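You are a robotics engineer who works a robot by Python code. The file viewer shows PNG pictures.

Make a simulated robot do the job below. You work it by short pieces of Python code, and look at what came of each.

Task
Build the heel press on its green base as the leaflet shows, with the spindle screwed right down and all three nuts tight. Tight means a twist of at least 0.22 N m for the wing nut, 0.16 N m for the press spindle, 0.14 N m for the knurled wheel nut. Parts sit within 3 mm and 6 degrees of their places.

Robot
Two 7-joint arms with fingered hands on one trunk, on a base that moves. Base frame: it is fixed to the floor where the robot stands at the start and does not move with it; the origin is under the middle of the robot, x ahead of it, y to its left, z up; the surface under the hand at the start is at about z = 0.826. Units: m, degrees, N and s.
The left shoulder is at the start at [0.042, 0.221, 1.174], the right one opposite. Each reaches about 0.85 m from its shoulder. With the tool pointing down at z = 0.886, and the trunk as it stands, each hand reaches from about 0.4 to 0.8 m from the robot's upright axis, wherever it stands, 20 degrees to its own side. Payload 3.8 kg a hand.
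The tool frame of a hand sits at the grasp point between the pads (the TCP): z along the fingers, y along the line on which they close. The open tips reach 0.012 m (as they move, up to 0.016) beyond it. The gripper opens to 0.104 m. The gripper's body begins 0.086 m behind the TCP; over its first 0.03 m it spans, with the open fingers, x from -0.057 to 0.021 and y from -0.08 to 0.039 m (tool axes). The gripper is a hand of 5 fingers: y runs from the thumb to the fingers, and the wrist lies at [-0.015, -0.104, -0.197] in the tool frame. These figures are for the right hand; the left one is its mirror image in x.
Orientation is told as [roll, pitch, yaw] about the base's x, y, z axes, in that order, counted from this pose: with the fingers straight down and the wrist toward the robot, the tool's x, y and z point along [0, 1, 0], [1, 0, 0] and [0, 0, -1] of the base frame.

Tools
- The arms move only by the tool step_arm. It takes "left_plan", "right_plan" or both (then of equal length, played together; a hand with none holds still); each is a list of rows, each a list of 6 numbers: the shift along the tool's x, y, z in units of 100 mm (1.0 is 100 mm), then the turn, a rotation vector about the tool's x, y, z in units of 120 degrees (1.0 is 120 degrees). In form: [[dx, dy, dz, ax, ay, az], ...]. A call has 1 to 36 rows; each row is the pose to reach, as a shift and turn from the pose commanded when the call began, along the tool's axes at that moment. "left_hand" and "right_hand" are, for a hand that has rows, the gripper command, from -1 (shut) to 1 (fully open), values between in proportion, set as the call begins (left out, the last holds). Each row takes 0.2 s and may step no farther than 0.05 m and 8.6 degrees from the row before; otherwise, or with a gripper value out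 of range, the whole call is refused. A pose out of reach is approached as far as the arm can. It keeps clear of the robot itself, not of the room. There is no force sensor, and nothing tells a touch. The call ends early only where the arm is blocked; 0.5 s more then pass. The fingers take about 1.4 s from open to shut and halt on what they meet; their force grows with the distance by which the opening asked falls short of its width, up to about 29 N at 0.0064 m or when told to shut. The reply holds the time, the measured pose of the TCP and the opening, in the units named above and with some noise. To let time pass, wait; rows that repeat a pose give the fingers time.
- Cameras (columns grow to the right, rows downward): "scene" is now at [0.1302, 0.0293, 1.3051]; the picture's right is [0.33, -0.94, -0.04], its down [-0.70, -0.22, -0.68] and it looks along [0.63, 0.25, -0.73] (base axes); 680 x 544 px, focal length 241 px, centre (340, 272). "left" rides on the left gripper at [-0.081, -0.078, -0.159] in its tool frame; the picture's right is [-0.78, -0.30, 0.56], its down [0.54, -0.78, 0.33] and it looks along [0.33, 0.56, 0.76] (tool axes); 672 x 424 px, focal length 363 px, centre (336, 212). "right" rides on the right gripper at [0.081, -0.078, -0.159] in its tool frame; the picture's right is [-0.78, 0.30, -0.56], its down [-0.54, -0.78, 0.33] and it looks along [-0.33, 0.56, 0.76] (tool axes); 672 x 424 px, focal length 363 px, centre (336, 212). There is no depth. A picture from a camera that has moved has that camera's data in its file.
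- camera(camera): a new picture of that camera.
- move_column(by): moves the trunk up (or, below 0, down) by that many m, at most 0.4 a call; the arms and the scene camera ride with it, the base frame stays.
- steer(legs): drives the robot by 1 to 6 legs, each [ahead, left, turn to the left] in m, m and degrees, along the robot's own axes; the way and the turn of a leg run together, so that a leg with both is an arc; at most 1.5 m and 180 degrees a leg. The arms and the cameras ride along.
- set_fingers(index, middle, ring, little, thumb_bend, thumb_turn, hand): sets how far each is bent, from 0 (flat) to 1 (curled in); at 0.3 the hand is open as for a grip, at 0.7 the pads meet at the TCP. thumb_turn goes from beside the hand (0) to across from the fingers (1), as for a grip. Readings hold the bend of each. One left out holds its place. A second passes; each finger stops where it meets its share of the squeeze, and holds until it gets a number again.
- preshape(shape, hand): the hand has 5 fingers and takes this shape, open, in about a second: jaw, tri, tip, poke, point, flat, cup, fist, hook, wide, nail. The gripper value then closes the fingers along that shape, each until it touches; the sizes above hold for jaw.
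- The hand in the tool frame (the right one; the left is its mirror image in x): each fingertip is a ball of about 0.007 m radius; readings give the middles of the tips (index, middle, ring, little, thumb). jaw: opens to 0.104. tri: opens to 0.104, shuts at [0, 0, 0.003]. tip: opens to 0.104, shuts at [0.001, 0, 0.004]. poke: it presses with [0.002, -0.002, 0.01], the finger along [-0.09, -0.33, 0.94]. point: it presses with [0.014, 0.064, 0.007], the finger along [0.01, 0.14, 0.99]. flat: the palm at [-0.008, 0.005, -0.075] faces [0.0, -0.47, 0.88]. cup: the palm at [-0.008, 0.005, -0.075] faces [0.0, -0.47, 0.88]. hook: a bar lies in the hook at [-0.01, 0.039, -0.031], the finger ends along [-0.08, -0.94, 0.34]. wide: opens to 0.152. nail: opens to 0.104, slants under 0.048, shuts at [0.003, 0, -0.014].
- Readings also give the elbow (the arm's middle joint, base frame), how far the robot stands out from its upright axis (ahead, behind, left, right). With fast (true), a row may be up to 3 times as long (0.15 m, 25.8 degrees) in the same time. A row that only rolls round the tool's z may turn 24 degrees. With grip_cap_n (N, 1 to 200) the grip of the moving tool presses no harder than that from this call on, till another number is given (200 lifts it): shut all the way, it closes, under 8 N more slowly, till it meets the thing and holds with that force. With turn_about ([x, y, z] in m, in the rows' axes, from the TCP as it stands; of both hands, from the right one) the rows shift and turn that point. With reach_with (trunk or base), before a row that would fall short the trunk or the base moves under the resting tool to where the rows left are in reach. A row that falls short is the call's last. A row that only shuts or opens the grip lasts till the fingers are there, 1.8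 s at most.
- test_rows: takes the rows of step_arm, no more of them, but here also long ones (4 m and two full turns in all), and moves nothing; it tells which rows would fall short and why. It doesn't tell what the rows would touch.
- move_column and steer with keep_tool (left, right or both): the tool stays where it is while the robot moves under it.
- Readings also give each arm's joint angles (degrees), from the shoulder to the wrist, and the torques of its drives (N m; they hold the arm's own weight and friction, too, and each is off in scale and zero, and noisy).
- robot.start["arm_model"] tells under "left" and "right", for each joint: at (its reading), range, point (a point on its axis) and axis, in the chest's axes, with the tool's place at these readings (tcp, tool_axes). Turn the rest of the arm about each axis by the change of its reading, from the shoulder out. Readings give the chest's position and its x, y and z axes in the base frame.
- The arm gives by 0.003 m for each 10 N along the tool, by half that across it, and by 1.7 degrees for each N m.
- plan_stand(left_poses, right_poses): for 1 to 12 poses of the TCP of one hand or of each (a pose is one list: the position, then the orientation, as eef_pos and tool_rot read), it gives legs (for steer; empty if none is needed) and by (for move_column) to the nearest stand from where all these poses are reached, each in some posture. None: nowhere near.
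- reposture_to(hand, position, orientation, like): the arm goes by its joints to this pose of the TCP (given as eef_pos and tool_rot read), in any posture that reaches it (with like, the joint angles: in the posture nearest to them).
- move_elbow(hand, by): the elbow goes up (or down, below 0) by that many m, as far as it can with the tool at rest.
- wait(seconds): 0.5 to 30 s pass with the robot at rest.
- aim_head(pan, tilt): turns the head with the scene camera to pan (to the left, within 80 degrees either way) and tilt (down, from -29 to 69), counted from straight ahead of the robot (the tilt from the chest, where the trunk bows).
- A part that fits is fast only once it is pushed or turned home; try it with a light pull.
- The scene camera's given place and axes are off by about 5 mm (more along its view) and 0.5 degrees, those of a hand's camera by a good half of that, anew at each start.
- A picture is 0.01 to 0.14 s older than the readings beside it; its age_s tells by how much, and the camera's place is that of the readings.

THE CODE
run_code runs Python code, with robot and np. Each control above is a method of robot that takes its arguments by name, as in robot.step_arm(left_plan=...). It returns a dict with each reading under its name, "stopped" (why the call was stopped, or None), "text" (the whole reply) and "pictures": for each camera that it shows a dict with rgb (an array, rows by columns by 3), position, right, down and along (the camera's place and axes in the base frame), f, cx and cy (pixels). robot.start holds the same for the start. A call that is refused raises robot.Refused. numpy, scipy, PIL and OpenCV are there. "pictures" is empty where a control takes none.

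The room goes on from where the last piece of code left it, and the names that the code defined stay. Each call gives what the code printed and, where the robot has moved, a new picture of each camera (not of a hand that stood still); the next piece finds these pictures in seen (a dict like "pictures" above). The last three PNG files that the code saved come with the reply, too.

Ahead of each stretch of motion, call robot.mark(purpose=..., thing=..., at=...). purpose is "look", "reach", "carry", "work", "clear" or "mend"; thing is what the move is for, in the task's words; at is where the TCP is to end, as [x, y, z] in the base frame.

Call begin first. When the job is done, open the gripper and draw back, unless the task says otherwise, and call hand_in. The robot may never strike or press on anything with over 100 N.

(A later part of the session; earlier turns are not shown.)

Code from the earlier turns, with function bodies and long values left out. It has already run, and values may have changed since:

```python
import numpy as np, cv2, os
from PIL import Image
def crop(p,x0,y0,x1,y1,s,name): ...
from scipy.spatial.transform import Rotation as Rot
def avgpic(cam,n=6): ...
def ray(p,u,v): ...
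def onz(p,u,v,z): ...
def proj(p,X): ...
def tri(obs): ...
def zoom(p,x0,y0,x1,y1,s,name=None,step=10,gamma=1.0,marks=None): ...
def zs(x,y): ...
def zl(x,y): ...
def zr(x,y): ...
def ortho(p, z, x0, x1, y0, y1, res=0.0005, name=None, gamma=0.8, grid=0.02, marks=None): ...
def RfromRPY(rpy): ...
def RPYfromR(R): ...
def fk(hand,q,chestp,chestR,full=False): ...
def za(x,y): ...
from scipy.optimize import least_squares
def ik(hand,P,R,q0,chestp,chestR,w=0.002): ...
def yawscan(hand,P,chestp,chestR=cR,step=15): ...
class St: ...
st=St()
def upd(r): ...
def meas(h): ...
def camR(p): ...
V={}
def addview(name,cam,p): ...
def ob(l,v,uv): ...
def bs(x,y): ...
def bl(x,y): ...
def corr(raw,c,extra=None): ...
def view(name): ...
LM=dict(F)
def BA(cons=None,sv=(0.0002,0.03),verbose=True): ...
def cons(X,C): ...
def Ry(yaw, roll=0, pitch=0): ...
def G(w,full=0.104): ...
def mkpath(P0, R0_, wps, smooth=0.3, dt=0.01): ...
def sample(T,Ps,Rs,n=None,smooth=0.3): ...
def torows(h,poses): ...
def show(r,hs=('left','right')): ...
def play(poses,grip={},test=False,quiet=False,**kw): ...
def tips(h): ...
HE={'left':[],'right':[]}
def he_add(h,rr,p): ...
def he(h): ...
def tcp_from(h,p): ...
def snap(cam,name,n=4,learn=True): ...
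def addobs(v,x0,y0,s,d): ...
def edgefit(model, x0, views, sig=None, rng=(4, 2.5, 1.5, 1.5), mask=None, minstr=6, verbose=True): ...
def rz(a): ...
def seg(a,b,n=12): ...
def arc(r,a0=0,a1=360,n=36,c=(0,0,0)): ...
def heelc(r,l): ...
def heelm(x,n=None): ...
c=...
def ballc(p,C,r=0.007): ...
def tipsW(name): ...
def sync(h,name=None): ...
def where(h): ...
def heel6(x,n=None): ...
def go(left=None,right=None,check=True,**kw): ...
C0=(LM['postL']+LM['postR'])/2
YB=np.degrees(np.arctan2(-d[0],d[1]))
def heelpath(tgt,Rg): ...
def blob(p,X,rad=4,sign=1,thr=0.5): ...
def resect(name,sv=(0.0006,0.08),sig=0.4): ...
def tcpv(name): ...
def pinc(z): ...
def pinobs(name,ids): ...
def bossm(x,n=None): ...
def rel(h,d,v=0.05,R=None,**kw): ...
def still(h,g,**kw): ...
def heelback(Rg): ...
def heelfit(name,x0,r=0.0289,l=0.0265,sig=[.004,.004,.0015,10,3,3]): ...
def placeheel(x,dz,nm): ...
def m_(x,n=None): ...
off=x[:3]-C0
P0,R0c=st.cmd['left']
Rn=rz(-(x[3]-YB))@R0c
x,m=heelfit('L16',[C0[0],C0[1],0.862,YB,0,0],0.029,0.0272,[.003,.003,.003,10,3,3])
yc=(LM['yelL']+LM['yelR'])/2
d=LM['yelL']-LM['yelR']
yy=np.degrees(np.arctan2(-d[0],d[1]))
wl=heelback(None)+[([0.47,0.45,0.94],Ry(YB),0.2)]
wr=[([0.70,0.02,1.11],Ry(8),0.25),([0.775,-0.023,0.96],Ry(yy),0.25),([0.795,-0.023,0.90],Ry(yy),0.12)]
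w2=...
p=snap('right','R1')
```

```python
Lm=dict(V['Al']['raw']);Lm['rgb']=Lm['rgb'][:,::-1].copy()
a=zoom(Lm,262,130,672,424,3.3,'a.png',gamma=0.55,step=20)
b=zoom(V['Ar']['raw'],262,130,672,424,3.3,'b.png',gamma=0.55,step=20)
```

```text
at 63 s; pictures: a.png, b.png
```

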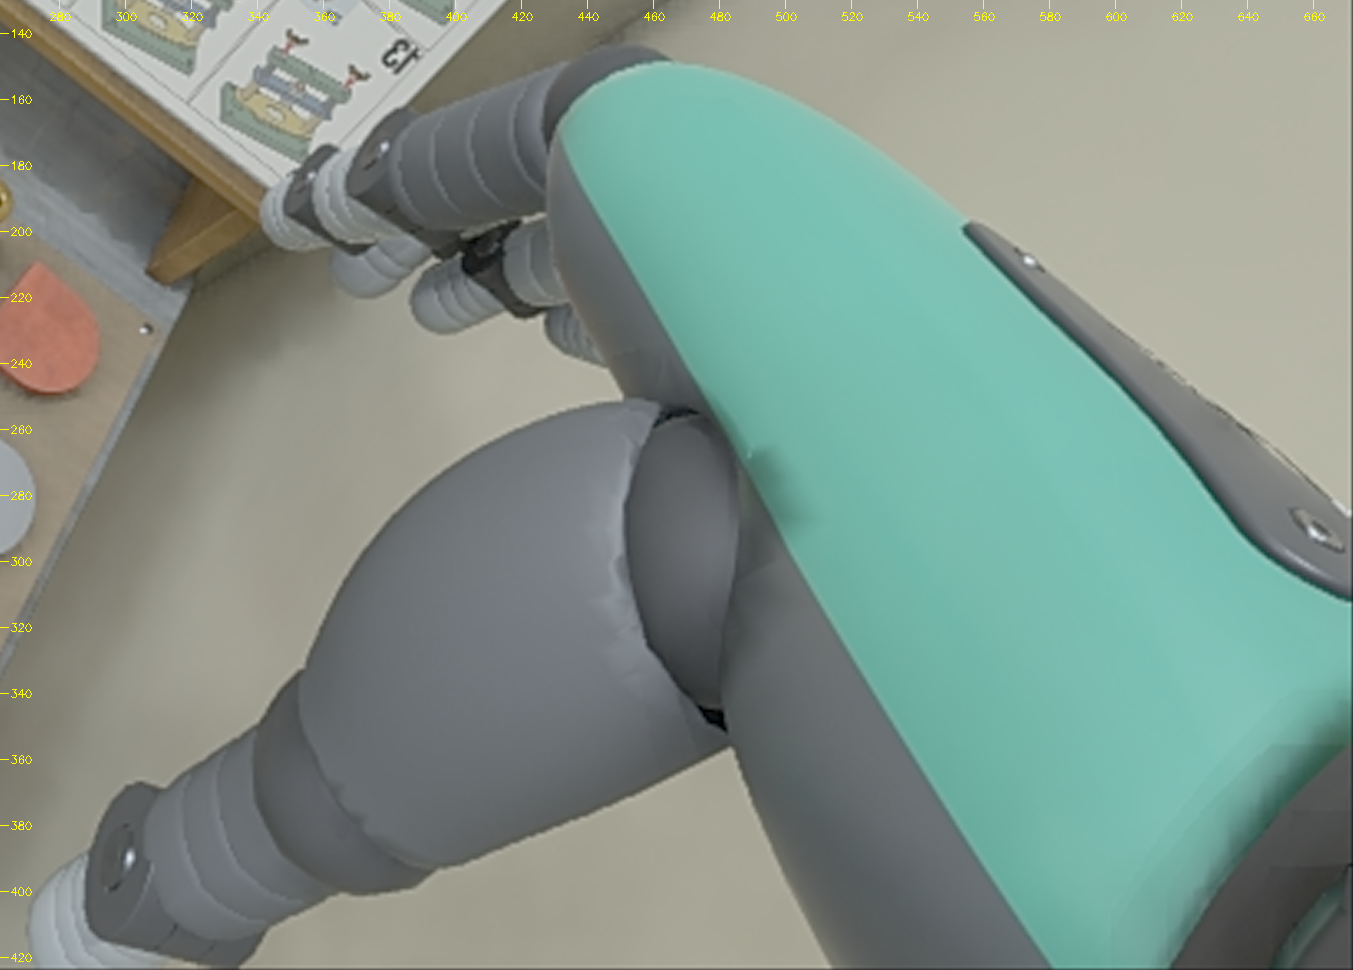

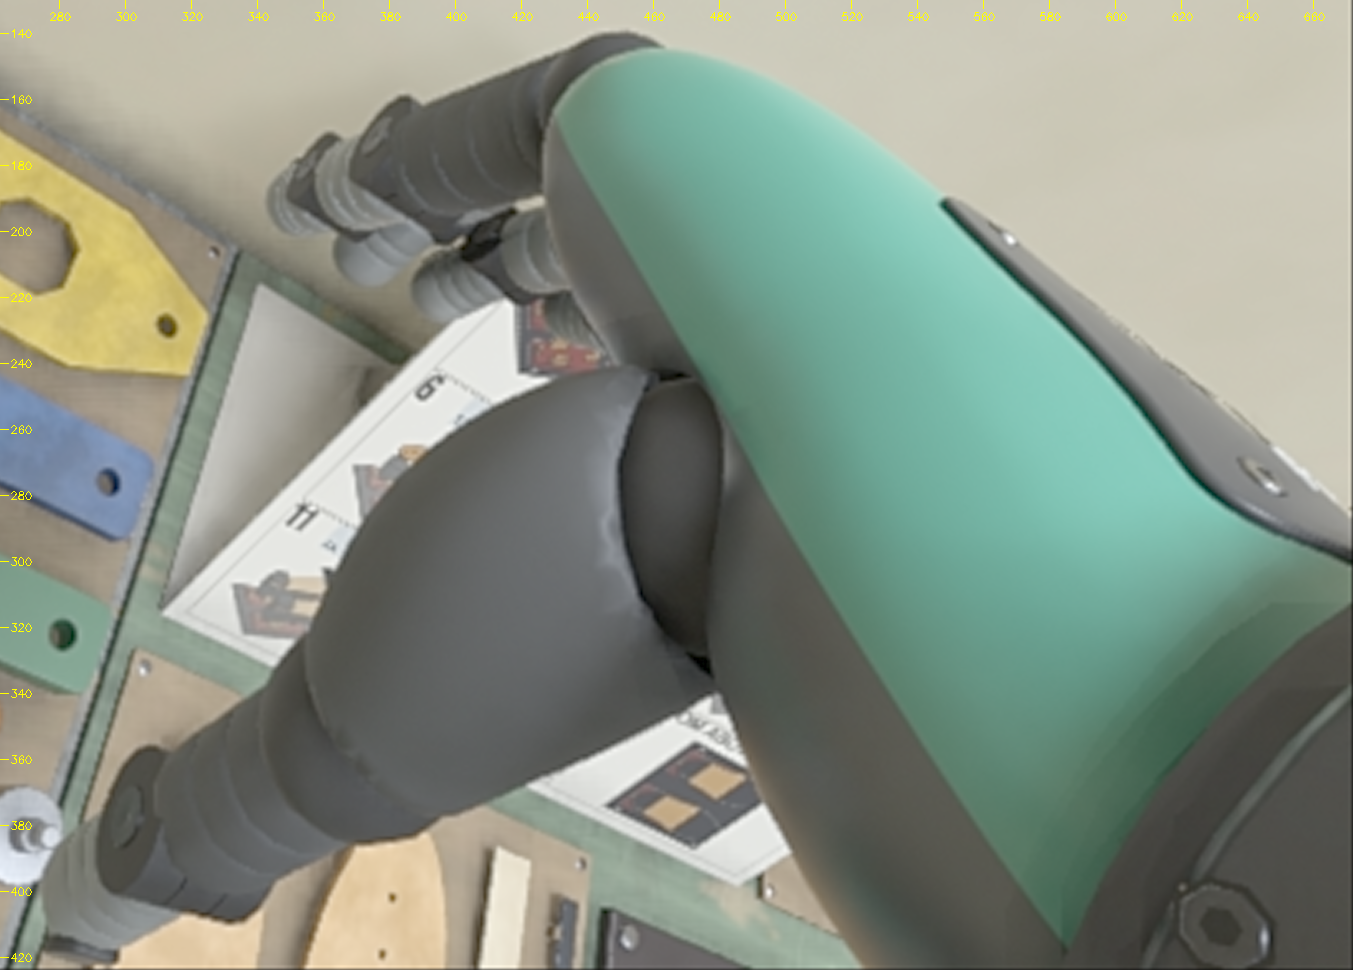

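```python
Mx=np.diag([-1.,1,1])
def he(h):
    ts=[a for a,b in HE['right']]+[Mx@a for a,b in HE['left']];Rs=[b for a,b in HE['right']]+[Mx@b@Mx for a,b in HE['left']]
    t=np.mean(ts,0);R=Rot.from_matrix(np.array(Rs)).mean().as_matrix()
    return (t,R) if h=='right' else (Mx@t,Mx@R@Mx)
print(he('right'),len(HE['left']),len(HE['right']))
zz=lambda x,y:np.array([262+x/3.3,130+y/3.3])
pairs=[((297,213),(303,199),.224),((367,262),(370,250),.231),((447,298),(449,286),.234),((375,155),(377,141),.193),((328,147),(329,133),.21),((965,230),(941,203),.125),((1318,529),(1263,476),.085),((729,731),(712,675),.10),((660,403),(655,374),.115),((119,858),(128,814),.144),((140,783),(150,746),.146)]
tipsT=np.array([[0.006,0.058,0.0036],[-0.0107,0.0587,0.004],[-0.028,0.0596,0]])
def toolcam(h,c):
    t,R=HEc[h];return corr(dict(position=t,right=R[:,0],down=R[:,1],along=R[:,2],f=363.3,cx=336.,cy=212.),c)
cons0=cons
def cons(X,C):
    o=cons0(X,C);cl,cr=toolcam('left',C['left']),toolcam('right',C['right'])
    for i,(a,b,dep) in enumerate(pairs):
        ul=zz(*a);ul[0]=671-ul[0];ur=zz(*b)
        Pp=cl['position']+dep*(cl['along']+cl['right']*(ul[0]-336)/363.3+cl['down']*(ul[1]-212)/363.3)
        s=0.6+0.1*np.linalg.norm(zz(*a)-ur)
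        o+=list((proj(cr,Mx@Pp)-ur)/s)
        if i<3: o+=list((proj(cr,tipsT[i])-ur)/1.2)+list((proj(cl,Mx@tipsT[i])-ul)/1.2)
    return o
HEc={h:he(h) for h in HE}
addobs('R1',0,0,2.1,dict(yelL=(391,430),blueL=(176,740),scrR3=(421,271)))
for k,a,b in [('yA',(361,347),(878,85)),('yB',(287,442),(833,157)),('yC',(574,391),(1044,117)),('yD',(750,511),(1206,217)),('yE',(435,640),(947,299)),('bsq',(470,795),(976,408))]:
    ob(k,'R1',np.array(a)/2.1);ob(k,'Ar',zr(*b))
V['R1']['sig']=0.5
for n in V:
    if n[0]=='L': V[n]['sig']=0.5
BA(cons,sv=(0.0005,0.06))
for k in ['postL','postR','scrL1','brass1','brass2','black2','wing1','pin1','yelL','yelR','yA','yB','yC','yD','yE','blueL','grL']: print(k,np.round(LM[k],4))
```

```text
(array([ 0.08107054, -0.07811159, -0.1591027 ]), array([[-0.77606097, -0.53512835, -0.33371698],
       [ 0.29649756, -0.77661979,  0.55583352],
       [-0.55661348,  0.33241443,  0.76136856]])) 18 3
scene [-2.8  3.3  3.5] [ 0.22 -0.12 -0.13]
left [ 0.9 -0.6  5.6] [ 0.12  0.33 -0.03]
right [-1.6  1.9  0.4] [ 0.02 -0.25 -0.2 ]
As 46 rms 0.30 [] [ 0.11  0.02 -0.21] [ 0.01 -0.   -0.  ]
Bs 46 rms 0.28 [] [-0.11  0.02  0.28] [-0.01  0.   -0.01]
Al 28 rms 0.30 [('postL', np.float64(0.9))] [ 0.03 -0.42 -0.02] [0.02 0.03 0.  ]
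Bl 22 rms 0.21 [] [0.28 0.11 0.24] [0.02 0.   0.01]
Ar 29 rms 0.18 [] [-0.07 -0.1  -0.17] [ 0.   -0.06 -0.02]
Br 8 rms 0.16 [] [0.24 0.24 0.13] [-0.02  0.04 -0.01]
L1 14 rms 0.28 [] [-0.18  0.67 -0.33] [-0.03  0.   -0.  ]
L2 6 rms 0.34 [] [-0.43 -0.32 -0.21] [ 0.03 -0.01  0.02]
L3 7 rms 0.29 [] [-0.21 -0.42  0.47] [ 0.01 -0.02 -0.04]
L4 6 rms 0.23 [] [-0.43  0.47 -0.05] [-0.03 -0.03 -0.  ]
L7 3 rms 0.22 [] [ 0.21  0.15 -0.22] [-0.01  0.01 -0.  ]
L8 3 rms 0.17 [] [ 0.32  0.29 -0.07] [-0.01  0.02  0.  ]
L11 3 rms 0.14 [] [-0.25  0.29  0.07] [-0.01 -0.01  0.  ]
L12 3 rms 0.15 [] [-0.03 -0.02  0.04] [ 0. -0.  0.]
S2 4 rms 0.18 [] [-0.04  0.01 -0.02] [ 0.   -0.    0.01]
L15 3 rms 0.18 [] [ 0.87  0.39 -0.12] [-0.02  0.03 -0.  ]
L16 3 rms 0.21 [] [-0.23 -1.49  0.32] [ 0.05 -0.01 -0.  ]
R1 9 rms 0.18 [] [ 0.18 -0.01  0.1 ] [-0.    0.02  0.  ]
postL [0.507  0.2733 1.0321]
postR [0.5167 0.114  1.0322]
scrL1 [0.3626 0.5146 0.8278]
brass1 [0.6052 0.4138 0.8871]
brass2 [0.5452 0.4102 0.8871]
black2 [0.5482 0.3554 0.8735]
wing1 [0.4855 0.4224 0.8394]
pin1 [0.5305 0.2215 0.8619]
yelL [0.8111 0.0596 0.843 ]
yelR [ 0.8191 -0.1     0.843 ]
yA [0.826  0.0799 0.8461]
yB [0.7928 0.0787 0.8411]
yC [0.8644 0.02   0.8356]
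yD [ 0.8634 -0.0578  0.8426]
yE [0.7671 0.018  0.8433]
blueL [0.7217 0.0554 0.8415]
grL [0.648  0.0508 0.8489]
at 63 s; pictures: none, as the robot has not moved
```

```python
def poly(pts,n=14,trim=0.002):
    out=[]
    for i in range(len(pts)):
        a=np.array([*pts[i],0.]);b=np.array([*pts[(i+1)%len(pts)],0.]);d=(b-a)/np.linalg.norm(b-a);out.append(seg(a+d*trim,b-d*trim,max(6,int(np.linalg.norm(b-a)/0.003))))
    return out
def yelc(w,a,b,e,o,rh):
    t=o*np.tan(np.pi/8)
    return poly([(w,b),(e,a),(-e,a),(-w,b),(-w,-b),(-e,-a),(e,-a),(w,-b)])+poly([(o,t),(t,o),(-t,o),(-o,t),(-o,-t),(-t,-o),(t,-o),(o,-t)])+[arc(rh,c=(0,0.08,0),n=24),arc(rh,c=(0,-0.08,0),n=24)]
def yelm(x,n=None): return [c@rz(x[3]).T+x[:3] for c in yelc(*x[4:])]
def handmask(h):
    if h=='right': P=np.array([(335,185),(380,150),(450,135),(500,145),(672,260),(672,424),(262,424),(275,385),(300,350),(350,315),(372,272),(405,245),(410,228),(360,220)])
    else: P=np.array([(671-x,y+4) for x,y in [(335,185),(380,150),(450,135),(500,145),(672,260),(672,424),(262,424),(275,385),(300,350),(350,315),(372,272),(405,245),(410,228),(360,220)]])
    m=np.zeros((424,672),np.uint8);cv2.fillPoly(m,[P.astype(np.int32)],1);return m
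HM={h:handmask(h) for h in ['left','right']}
def hmask(n,uv):
    c=V[n]['cam']
    if c=='scene': return np.ones(len(uv),bool)
    return HM[c][np.clip(uv[:,1].astype(int),0,423),np.clip(uv[:,0].astype(int),0,671)]==0
yc=(LM['yelL']+LM['yelR'])/2
YP=edgefit(yelm,[*yc,2.85,0.047,0.1,0.041,0.018,0.023,0.006],{n:view(n) for n in ['R1','Ar','Bs']},sig=[.003,.003,.003,3]+[.002]*6,mask=hmask,rng=(2.5,1.5,1.2))
p=view('R1');zoom(p,120,70,440,400,3.5,'a.png',gamma=0.7,marks=yelm(YP))
print('table back edge',[np.round(onz(p,u/2.1,v/2.1,0.8245),4) for u,v in [(350,190),(600,357),(855,538)]])
a=zoom(view('Bs'),260,0,320,200,5,gamma=1.2);b=zoom(view('As'),190,0,250,200,5,gamma=1.2);c=zoom(view('Bl'),230,0,430,200,5,gamma=0.6,step=20)
Image.fromarray(np.hstack([a,b,c])).save('b.png')
```

```text
Traceback (most recent call last):
  File "code39", line 21, in <module>
    YP=edgefit(yelm,[*yc,2.85,0.047,0.1,0.041,0.018,0.023,0.006],{n:view(n) for n in ['R1','Ar','Bs']},sig=[.003,.003,.003,3]+[.002]*6,mask=hmask,rng=(2.5,1.5,1.2))
  File "code13", line 36, in edgefit
    sol=least_squares(lambda x:np.r_[f(x),np.repeat((x-x0)/sig/3,9)],x,loss='cauchy',f_scale=1.5,x_scale=np.minimum(sig,1e-3 if False else sig));x=sol.x
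  File "code13", line 36, in <lambda>
    sol=least_squares(lambda x:np.r_[f(x),np.repeat((x-x0)/sig/3,9)],x,loss='cauchy',f_scale=1.5,x_scale=np.minimum(sig,1e-3 if False else sig));x=sol.x
                                     ~^^^
  File "code13", line 34, in f
    q,nn,ok=data[n];uv=np.concatenate([proj(p,c) for c in model(x,n)]);o.append((((uv-q)*nn).sum(1))[ok]/0.4)
                                                                                   ~~^~
ValueError: operands could not be broadcast together with shapes (258,2) (256,2)
at 63 s; pictures: none, as the robot has not moved
```

```python
def poly(pts,n=12,trim=0.002):
    out=[]
    for i in range(len(pts)):
        a=np.array([*pts[i],0.]);b=np.array([*pts[(i+1)%len(pts)],0.]);d=(b-a)/np.linalg.norm(b-a);out.append(seg(a+d*trim,b-d*trim,n[i] if hasattr(n,'__len__') else n))
    return out
def yelc(w,a,b,e,o,rh):
    t=o*np.tan(np.pi/8)
    return poly([(w,b),(e,a),(-e,a),(-w,b),(-w,-b),(-e,-a),(e,-a),(w,-b)],[20,10,20,24]*2)+poly([(o,t),(t,o),(-t,o),(-o,t),(-o,-t),(-t,-o),(t,-o),(o,-t)],6)+[arc(rh,c=(0,0.08,0),n=24),arc(rh,c=(0,-0.08,0),n=24)]
YP=edgefit(yelm,[*yc,2.85,0.047,0.1,0.041,0.018,0.023,0.006],{n:view(n) for n in ['R1','Ar','Bs']},sig=[.003,.003,.003,3]+[.002]*6,mask=hmask,rng=(2.5,1.5,1.2))
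p=view('R1');zoom(p,120,70,440,400,3.5,'a.png',gamma=0.7,marks=yelm(YP))
print('table back edge',[np.round(onz(p,u/2.1,v/2.1,0.8245),4) for u,v in [(350,190),(600,357),(855,538)]])
a=zoom(view('Bs'),260,0,320,200,4,gamma=1.2);b=zoom(view('As'),190,0,250,200,4,gamma=1.2);c=zoom(view('Bl'),230,0,430,200,4,gamma=0.6,step=20)
Image.fromarray(np.hstack([a,b,c])).save('b.png')
```

```text
fit [ 0.815  -0.0202  0.843   2.7583  0.046   0.0999  0.04    0.0179  0.0233
  0.0065] n {'R1': 170, 'Ar': 244, 'Bs': 244} med 0.18
table back edge [array([0.8839, 0.1173, 0.8245]), array([0.8918, 0.0166, 0.8245]), array([ 0.8976, -0.1208,  0.8245])]
at 63 s; pictures: a.png, b.png
```

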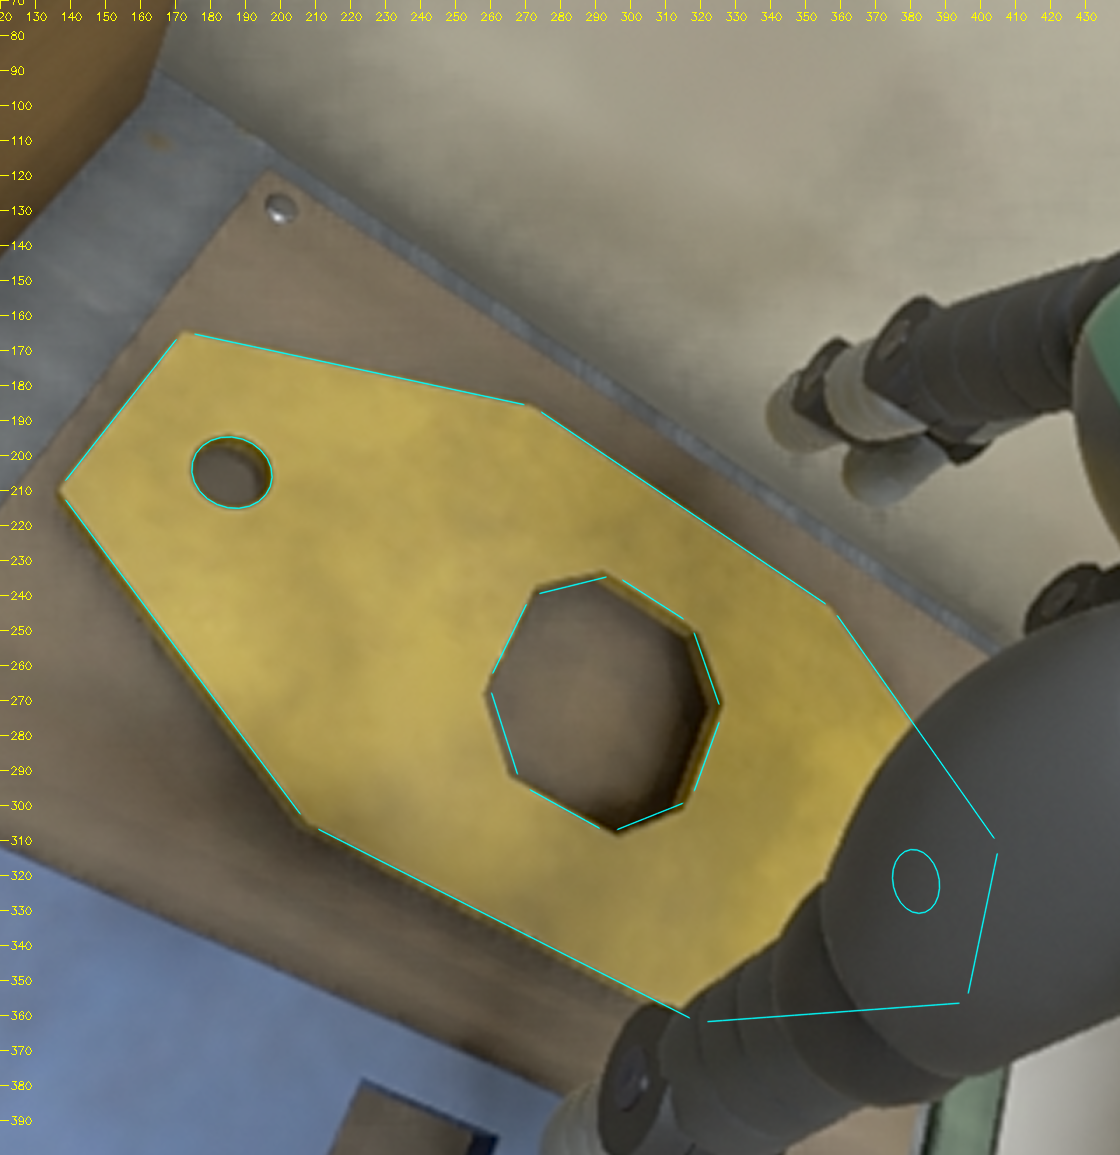

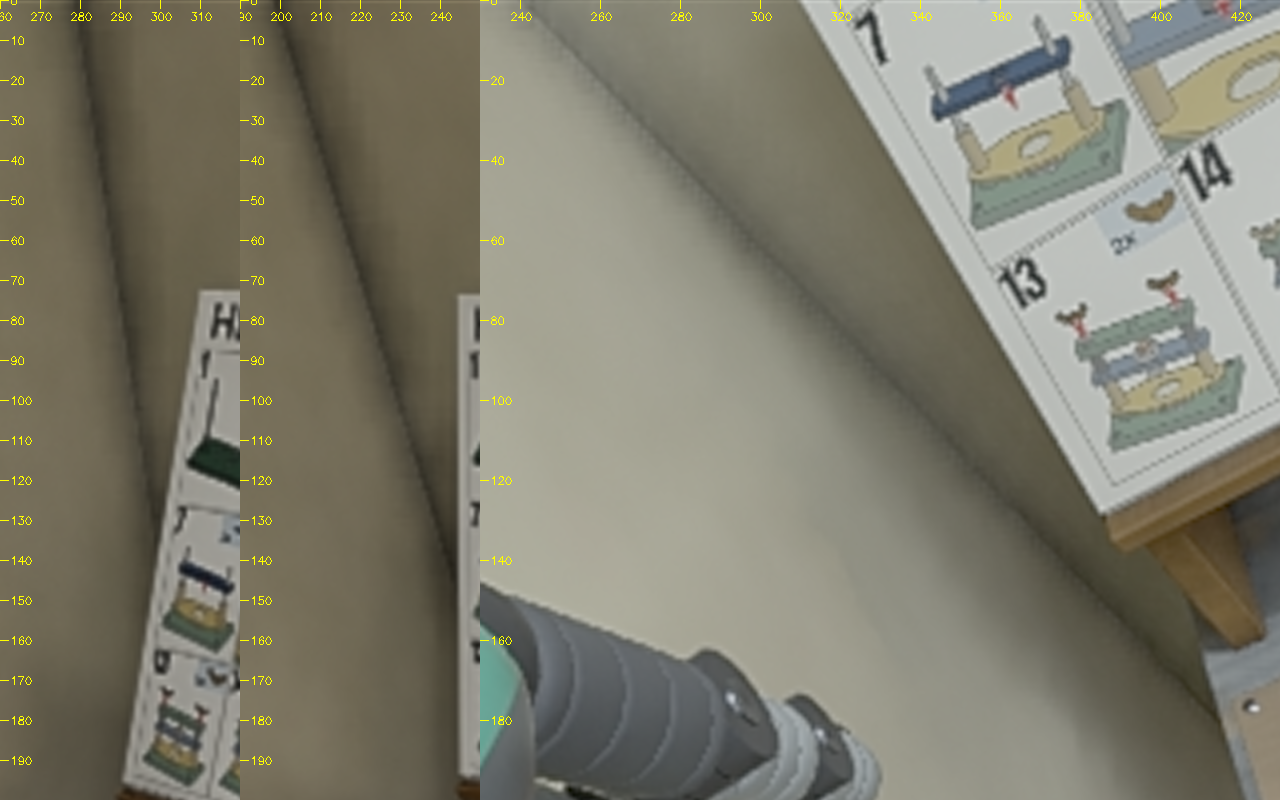

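```python
def barc(w,a,rh,kind,q):
    c=poly([(w,a),(-w,a),(-w,-a),(w,-a)],[10,50,10,50],trim=0.007)+[arc(rh,c=(0,0.08,0),n=24),arc(rh,c=(0,-0.08,0),n=24)]
    return c+(poly([(q,q),(-q,q),(-q,-q),(q,-q)],8) if kind=='blue' else [arc(q,n=24)])
def bluem(x,n=None): return [c@rz(x[3]).T+x[:3] for c in barc(x[4],x[5],x[6],'blue',x[7])]
def greenm(x,n=None): return [c@rz(x[3]).T+x[:3] for c in barc(x[4],x[5],x[6],'green',x[7])]
BP=edgefit(bluem,[*(LM['blueL']+LM['blueR'])/2,3.4,0.0215,0.1,0.0065,0.0128],{n:view(n) for n in ['R1','Ar','Bs']},sig=[.003,.003,.003,3]+[.002]*4,mask=hmask,rng=(2,1.5,1.2))
GP=edgefit(greenm,[*(LM['grL']+LM['grR'])/2,3.4,0.02,0.1,0.0065,0.008],{n:view(n) for n in ['Ar','Bs','As']},sig=[.003,.003,.003,3]+[.002]*4,mask=hmask,rng=(1.5,1.2,1))
sync('right','R1')
gp=YP[:3]+[0.001,0,0]
r=go(right=[(gp+[-0.003,0,0.035],Ry(YP[3]),0.06),(gp+[0,0,0.017],None,0.04)],gr=G(0.1));tips('right')
p=snap('right','R2');sync('right','R2')
def plate6(curves):
    def m(x,n=None):
        R=Rot.from_euler('xyz',[x[4],x[5],x[3]],degrees=True).as_matrix();return [c@R.T+x[:3] for c in curves]
    return m
yel6=plate6(yelc(*YP[4:8],0.0237,YP[9]))
x=edgefit(yel6,[*YP[:4],0,0],{'R2':p},sig=[.003,.003,.001,2,.5,.5],mask=hmask,rng=(6,4,2,1.5))
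print(np.round(tipsW('R2')[[0,1,4]],4))
zoom(p,120,70,440,424,3,'a.png',gamma=0.7,marks=yel6(x)+[ballc(p,c) for c in tipsW('R2')[[0,1,4]]])
```

```text
fit [ 0.7267 -0.0243  0.8412  3.4819  0.0217  0.0996  0.0068  0.0127] n {'R1': 93, 'Ar': 200, 'Bs': 200} med 0.18
fit [ 0.6531 -0.0293  0.8488  3.4778  0.0198  0.1001  0.0065  0.0082] n {'Ar': 192, 'Bs': 192, 'As': 190} med 0.13
sync right [2.2 1.  0.7] [-0.08 -0.22  0.01]
t=65.1 stopped=None
 right pos [ 0.8169 -0.021   0.8588] rot [0.2, -0.1, 2.8] w 0.0969 err(mm) [ 0.9 -0.8 -1.2] (deg) [ 0.2 -0.1  0. ]
   q [78.9, 28.1, -80.5, 62.0, -133.7, 59.3, -124.7] tq [27.19, 1.01, 9.26, 2.11, -0.36, -0.45, 0.13] elbow [0.4729, -0.2683, 1.0991]
 TEXT: ["right joints allow a turn about the tool's z of: [50.0, -30.0]"]
right tri w 0.0969 bend [0.32, 0.32, 0.95, 0.96, 0.33, 0.97] tips [[0.0079, 0.0552, 0.0039], [-0.0091, 0.0573, 0.0035], [-0.0252, -0.0072, -0.0547], [-0.0362, -0.0079, -0.0622], [0.0001, -0.0569, 0.0018]]
sync right [ 0.9 -0.5 -0. ] [ 0.35 -0.11 -0.03]
fit [ 0.8162 -0.0194  0.8427  2.7235 -0.107   0.472 ] n {'R2': 153} med 0.15
[[ 0.8717 -0.0102  0.8562]
 [ 0.8746 -0.0271  0.8565]
 [ 0.7601 -0.0234  0.858 ]]
at 65 s; pictures: scene, right, a.png
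```

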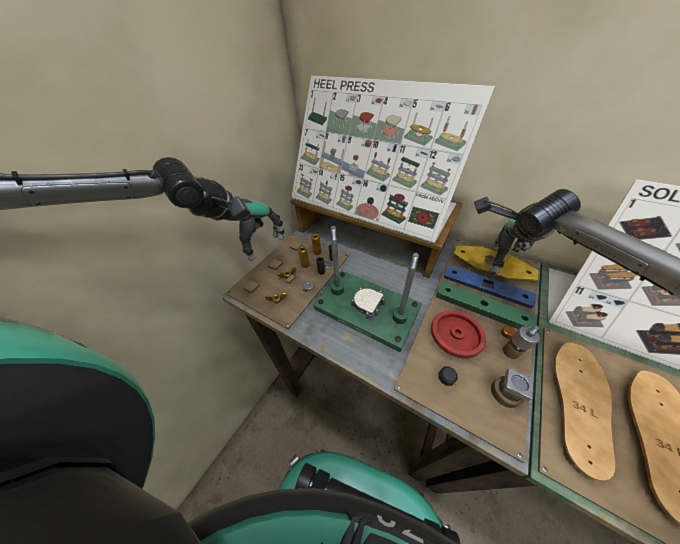

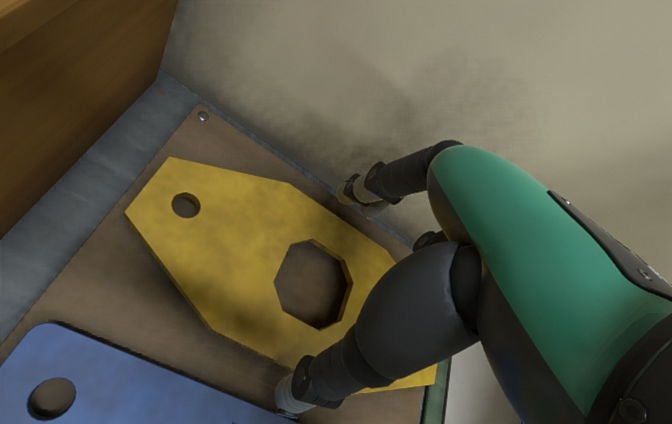

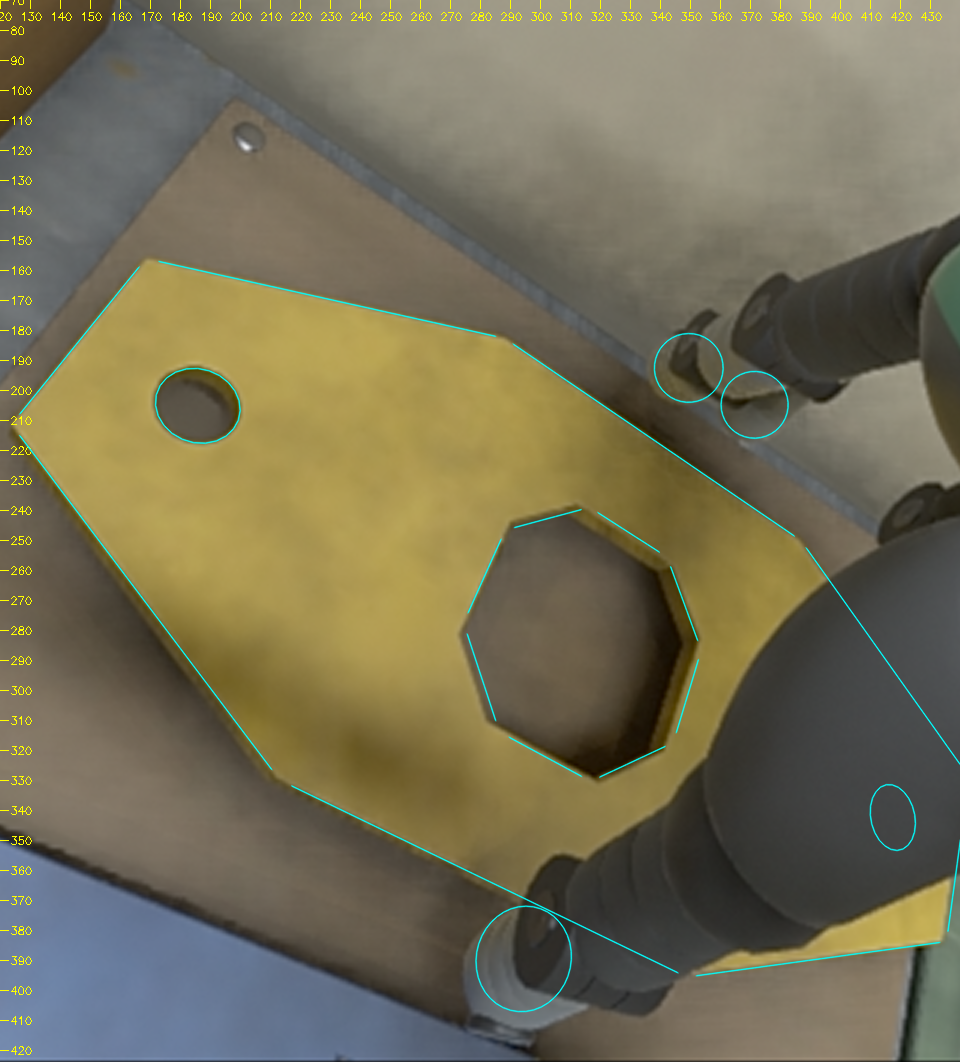

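```python
gp=np.array([x[0]+0.0005,x[1],0.8400])
r=go(right=[(gp+[0,0,0.012],Ry(x[3]),0.03),(gp,None,0.03)],quiet=True);where('right');print(st.r['right_joint torques'])
r=still('right',-1,grip_cap_n=20,quiet=True);tips('right');where('right');tq0=np.array(st.r['right_joint torques'])
robot.mark(purpose='carry',thing='yellow plate',at=[C0[0],C0[1],0.868])
r=rel('right',[-0.002,0,0.022],0.04);tips('right')
p=snap('right','R3');Pt,Rt=tcpv('R3')
x=edgefit(yel6,[*(Pt+[0,0,0.0025]),x[3],0,0],{'R3':p},sig=[.003,.003,.002,2,3,3],mask=hmask,rng=(8,6,4,2,1.5))
print(Rt.T@(x[:3]-Pt))
zoom(p,90,90,470,424,3,'a.png',gamma=0.7,marks=yel6(x)+[ballc(p,c) for c in tipsW('R3')[[0,1,4]]])
```

```text
right at [ 0.8161 -0.0209  0.8457] [-0.02  0.75  2.56] err [-0.6 -1.5  5.7] [-0.06  0.75 -0.16]
[21.05, 0.21, 5.56, 1.6, 0.0, 0.19, 0.16]
right tri w 0.0618 bend [0.44, 0.47, 0.98, 0.99, 0.53, 1.0] tips [[0.0085, 0.0382, 0.0062], [-0.0086, 0.0372, 0.0032], [-0.0252, -0.0065, -0.0596], [-0.0359, -0.0074, -0.0664], [-0.0009, -0.0333, 0.0027]]
right at [ 0.8149 -0.0189  0.8484] [0.04 1.01 2.77] err [-1.8  0.5  8.4] [-0.01  1.01  0.05]
t=69.5 stopped=None
 right pos [ 0.8132 -0.0191  0.8616] rot [-0.3, 0.5, 2.7] w 0.0120 err(mm) [-1.5  0.3 -0.4] (deg) [-0.3  0.5 -0. ]
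   q [79.0, 27.9, -79.6, 62.6, -134.2, 61.1, -124.9] tq [27.85, -0.2, 9.93, 1.91, -0.53, -0.58, 0.17] elbow [0.4753, -0.2659, 1.0973]
 TEXT: ["right joints allow a turn about the tool's z of: [50.0, -30.0]"]
right tri w 0.012 bend [0.68, 0.72, 1.0, 1.0, 0.73, 1.0] tips [[0.0069, 0.0124, 0.0017], [-0.01, 0.004, -0.0002], [-0.0246, -0.004, -0.0651], [-0.0373, -0.0048, -0.0705], [0.0021, 0.004, -0.0033]]
fit [ 0.8115 -0.0207  0.8651 10.0154 10.3266  3.3145] n {'R3': 35} med 0.46
[-9.48474612e-05 -2.44239606e-03 -3.57050850e-03]
at 70 s; pictures: scene, right, a.png
```

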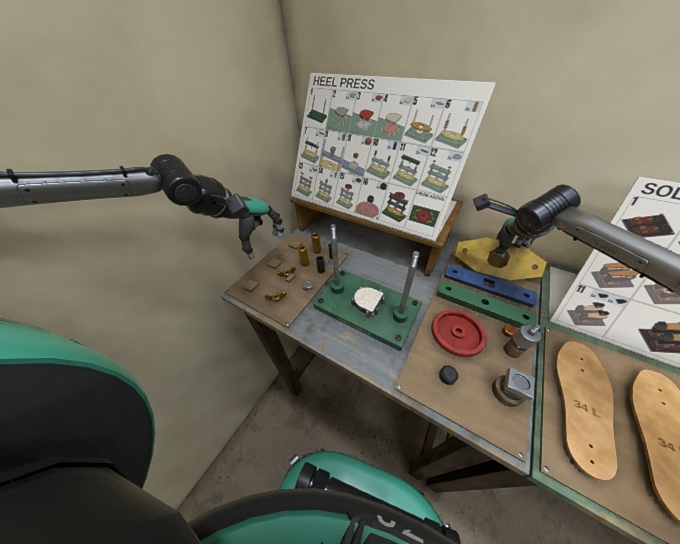

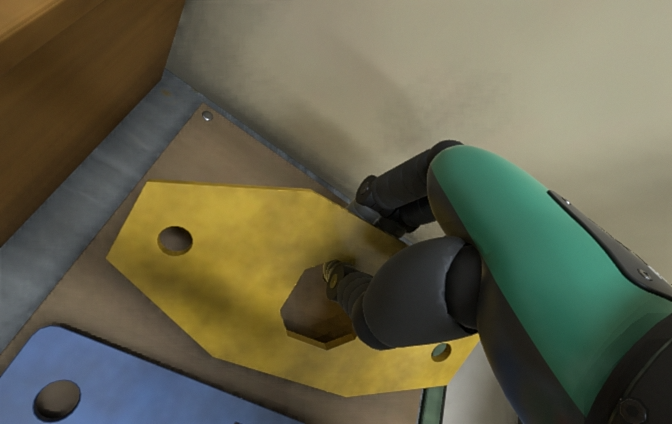

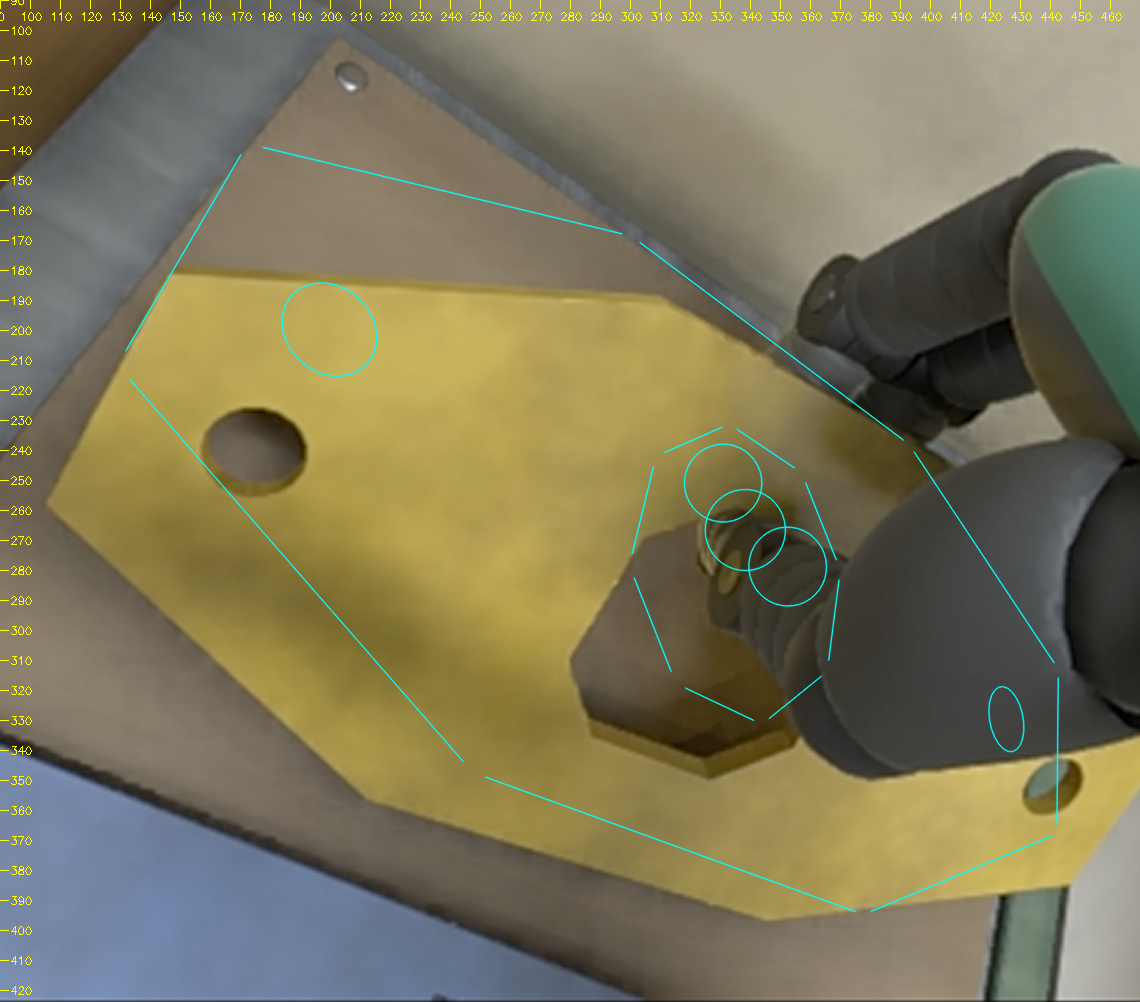

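```python
s=snap('scene','S3',6);p=view('R3')
Yw,Ya,Yb,Ye=YP[4:8]
X3=np.array([(Ye,Ya,0),(-Ye,Ya,0),(Yw,Yb,0),(-Yw,Yb,0),(-Yw,-Yb,0),(-Ye,-Ya,0),(0,0.08,0),(0,-0.08,0)])
U=np.array([(170,274),(46,503),(663,298),(365,800),(770,919),(1071,884),(254,451),(1052,786)])/3+[90,90]
def pose6(x): return Rot.from_euler('xyz',[x[4],x[5],x[3]],degrees=True).as_matrix(),x[:3]
sol=least_squares(lambda x:(proj(p,X3@pose6(x)[0].T+x[:3])-U).ravel(),[0.81,-0.02,0.855,3,0,-30],x_scale=[.001]*3+[1]*3);print(np.round(sol.x,4),np.round(sol.fun,1))
x=edgefit(yel6,sol.x,{'R3':p},sig=[.003,.003,.003,3,3,3],rng=(2,1.5))
Rr,t=pose6(x);print(np.round(X3@Rr.T+t,4));print(np.round(tipsW('R3'),4))
a=zoom(s,440,215,560,320,8,gamma=0.7,marks=yel6(x));Image.fromarray(a).save('a.png')
zoom(p,90,90,520,424,3,'b.png',gamma=0.6,marks=yel6(x))
zoom(view('Ar'),200,150,340,250,8,'c.png',gamma=0.7)
```

```text
[ 7.98600e-01 -2.38000e-02  8.62000e-01  9.67690e+00 -3.46500e-01
 -4.01228e+01] [-0.3 -0.6 -0.1 -0.3 -0.2  1.2  0.5 -0.2 -0.2  0.8  0.2 -0.4  0.3 -0.
  0.  -0.5]
fit [ 7.98000e-01 -2.40000e-02  8.62800e-01  9.30680e+00  3.78400e-01
 -4.14374e+01] n {'R3': 206} med 0.14
[[ 0.7947  0.0767  0.8752]
 [ 0.7682  0.0724  0.8515]
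 [ 0.8254  0.021   0.8934]
 [ 0.7574  0.0099  0.8326]
 [ 0.7707 -0.069   0.8322]
 [ 0.8014 -0.1247  0.8505]
 [ 0.7847  0.0549  0.8632]
 [ 0.8113 -0.1029  0.8624]]
[[ 0.826  -0.0131  0.8597]
 [ 0.8184 -0.0303  0.8618]
 [ 0.8114 -0.045   0.9268]
 [ 0.8112 -0.0577  0.9322]
 [ 0.8179 -0.0182  0.8648]]
at 70 s; pictures: a.png, b.png, c.png
```

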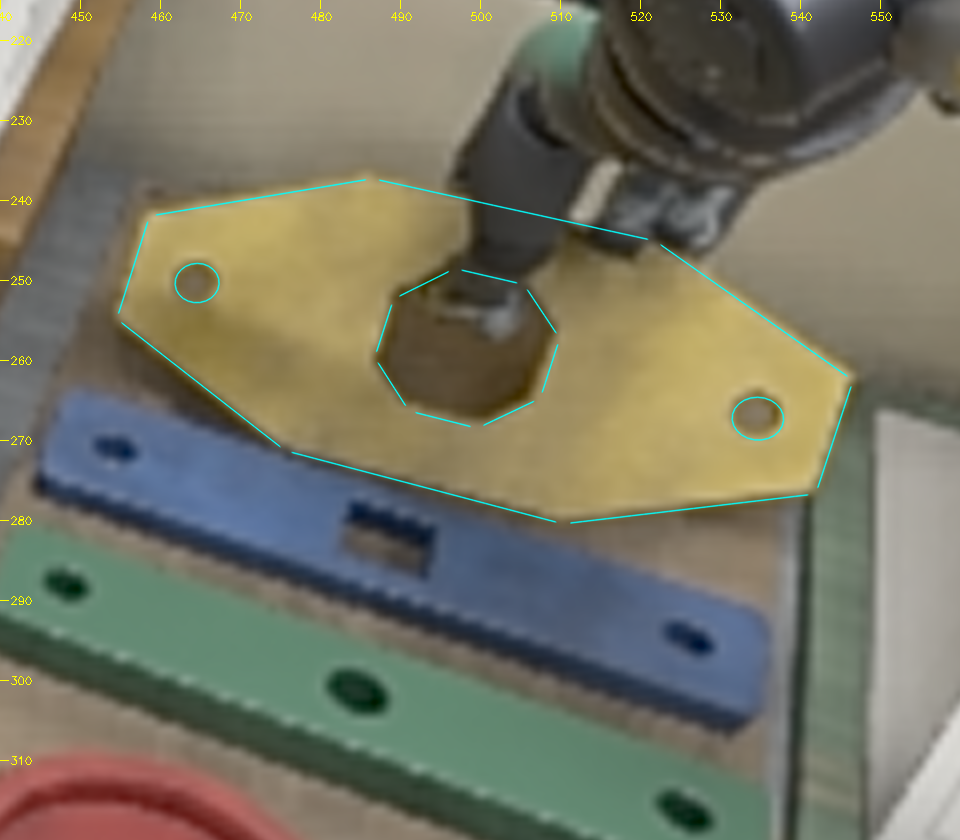

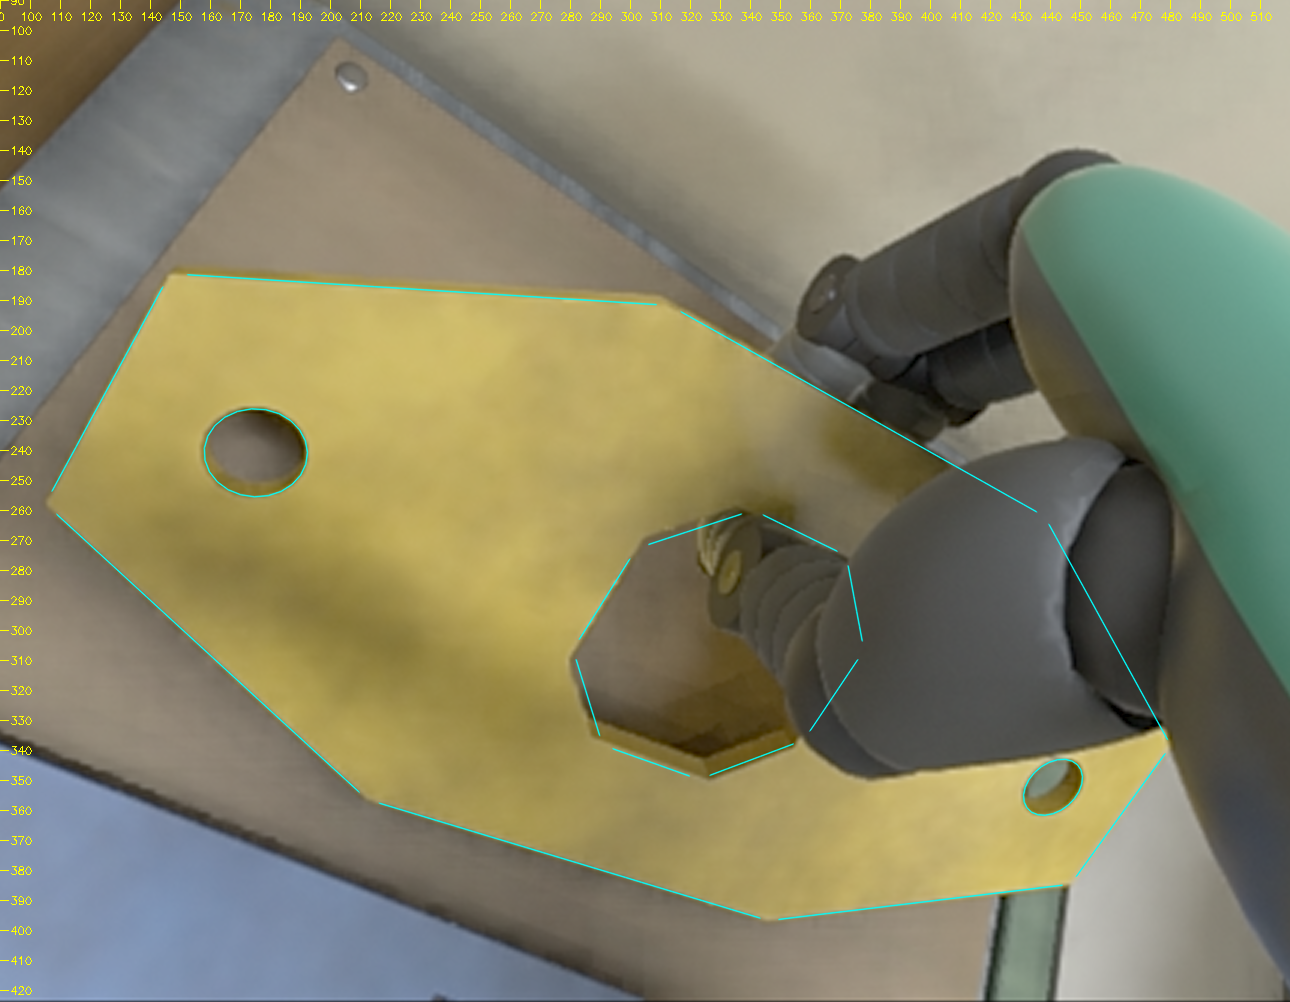

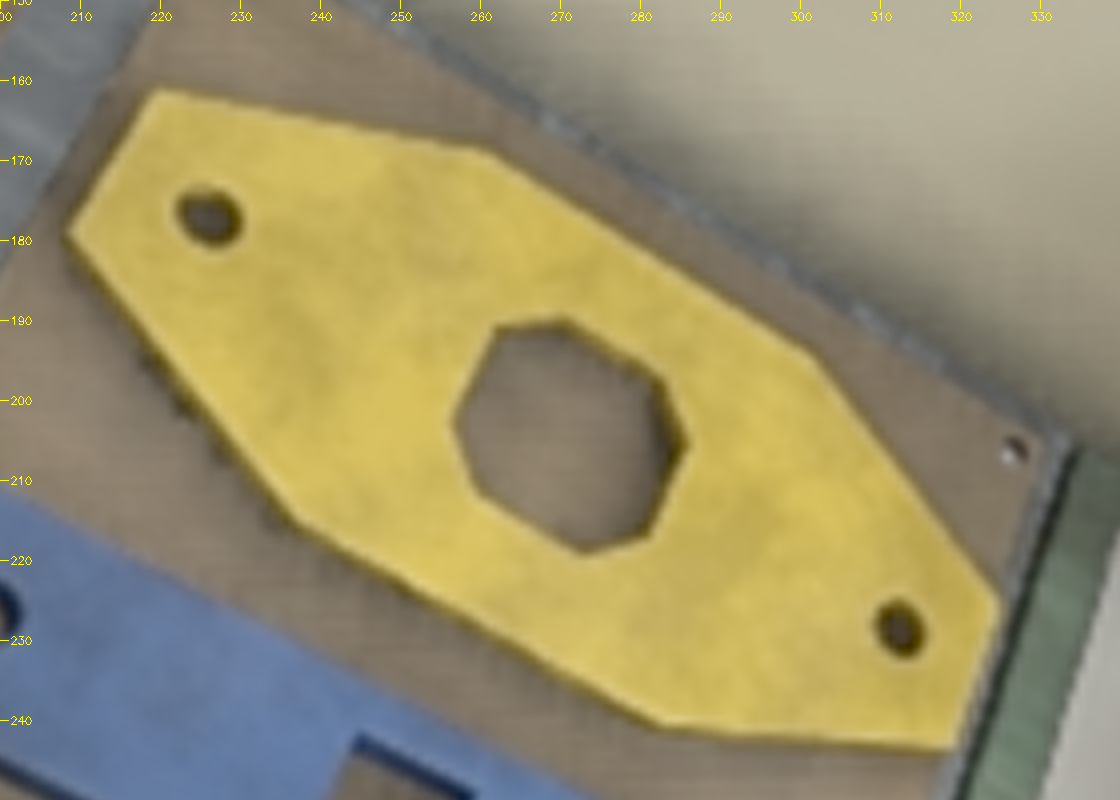

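```python
def jac(h,rd):
    cp=np.array(rd['chest position']);cRm=np.array(rd['chest axes']).T
    P,R,pts,axs=fk(h,rd[h+'_joint angles'],cp,cRm,True)
    return P,R,np.array([np.r_[np.cross(a,P-p),a] for p,a in zip(pts,axs)])
for i in range(-5,0): 
    rd=st.log[i][2];print(rd['t'],rd['right_eef_pos'],rd['right_tool_rot'],rd['right_joint torques'],rd['right_fingertips'][0],rd['right_fingertips'][1],rd['right_fingertips'][4],rd['chest position'])
r0,r1=st.log[-4][2],st.log[-3][2]
P,R,J=jac('right',r1);dt=np.array(r1['right_joint torques'])-np.array(r0['right_joint torques'])
sg=np.array([.7,.7,.7,.5,.12,.12,.06])
print(np.round(J,3))
for nm,c in [('thumb',[0,-0.06,0.006]),('tips',[0,0.056,0.008]),('pip',[0,0.072,-0.03]),('mid',[0,0,0])]:
    rr=R@np.array(c);Jc=np.array([J[i,:3]+np.cross(J[i,3:],rr) for i in range(7)])
    Fv,res,_,_=np.linalg.lstsq(-Jc/sg[:,None],dt/sg,rcond=None);print(nm,np.round(Fv,1),res)
```

```text
62.9 [0.7974, -0.0221, 0.8998] [-0.2, -0.2, 2.7] [26.34, 1.21, 10.93, 2.25, -0.63, -0.33, 0.21] [0.0084, 0.0568, 0.0027] [-0.0089, 0.0588, 0.0046] [-0.0001, -0.06, 0.0015] [0.0987, -0.0203, 1.1797]
65.1 [0.8169, -0.021, 0.8588] [0.2, -0.1, 2.8] [27.19, 1.01, 9.26, 2.11, -0.36, -0.45, 0.13] [0.0079, 0.0552, 0.0039] [-0.0091, 0.0573, 0.0035] [0.0001, -0.0569, 0.0018] [0.0986, -0.0203, 1.1797]
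66.5 [0.8166, -0.0187, 0.8437] [0.0, 0.8, 2.7] [21.05, 0.21, 5.56, 1.6, 0.0, 0.19, 0.16] [0.0079, 0.0552, 0.0039] [-0.0091, 0.0573, 0.0035] [0.0003, -0.058, 0.001] [0.0981, -0.0204, 1.1798]
68.0 [0.8153, -0.0189, 0.8482] [0.0, 1.0, 2.7] [16.17, 0.4, 3.22, 0.27, -0.17, 0.02, 0.09] [0.0085, 0.0382, 0.0062] [-0.0086, 0.0372, 0.0032] [-0.0009, -0.0333, 0.0027] [0.0969, -0.0193, 1.181]
69.5 [0.8132, -0.0191, 0.8616] [-0.3, 0.5, 2.7] [27.85, -0.2, 9.93, 1.91, -0.53, -0.58, 0.17] [0.0069, 0.0124, 0.0017] [-0.01, 0.004, -0.0002] [0.0021, 0.004, -0.0033] [0.0993, -0.0209, 1.1781]
[[ 0.321  0.085  0.654  0.255 -0.967  0.   ]
 [ 0.221 -0.691 -0.012 -0.303 -0.08  -0.949]
 [ 0.128  0.136  0.323  0.936 -0.211 -0.281]
 [-0.21   0.396  0.09   0.272 -0.073  0.96 ]
 [-0.142  0.12  -0.06   0.673  0.727 -0.135]
 [-0.099 -0.185 -0.069 -0.686  0.546 -0.481]
 [ 0.01   0.036  0.009  0.589  0.028 -0.807]]
thumb [ 1.7 -0.3  9.9] [7.07336692]
tips [-2.8 -0.4  9.4] [12.57836045]
pip [-3.4 -0.5  8.8] [16.1017833]
mid [-0.9 -0.3  9.8] [8.16622154]
at 70 s; pictures: none, as the robot has not moved
```

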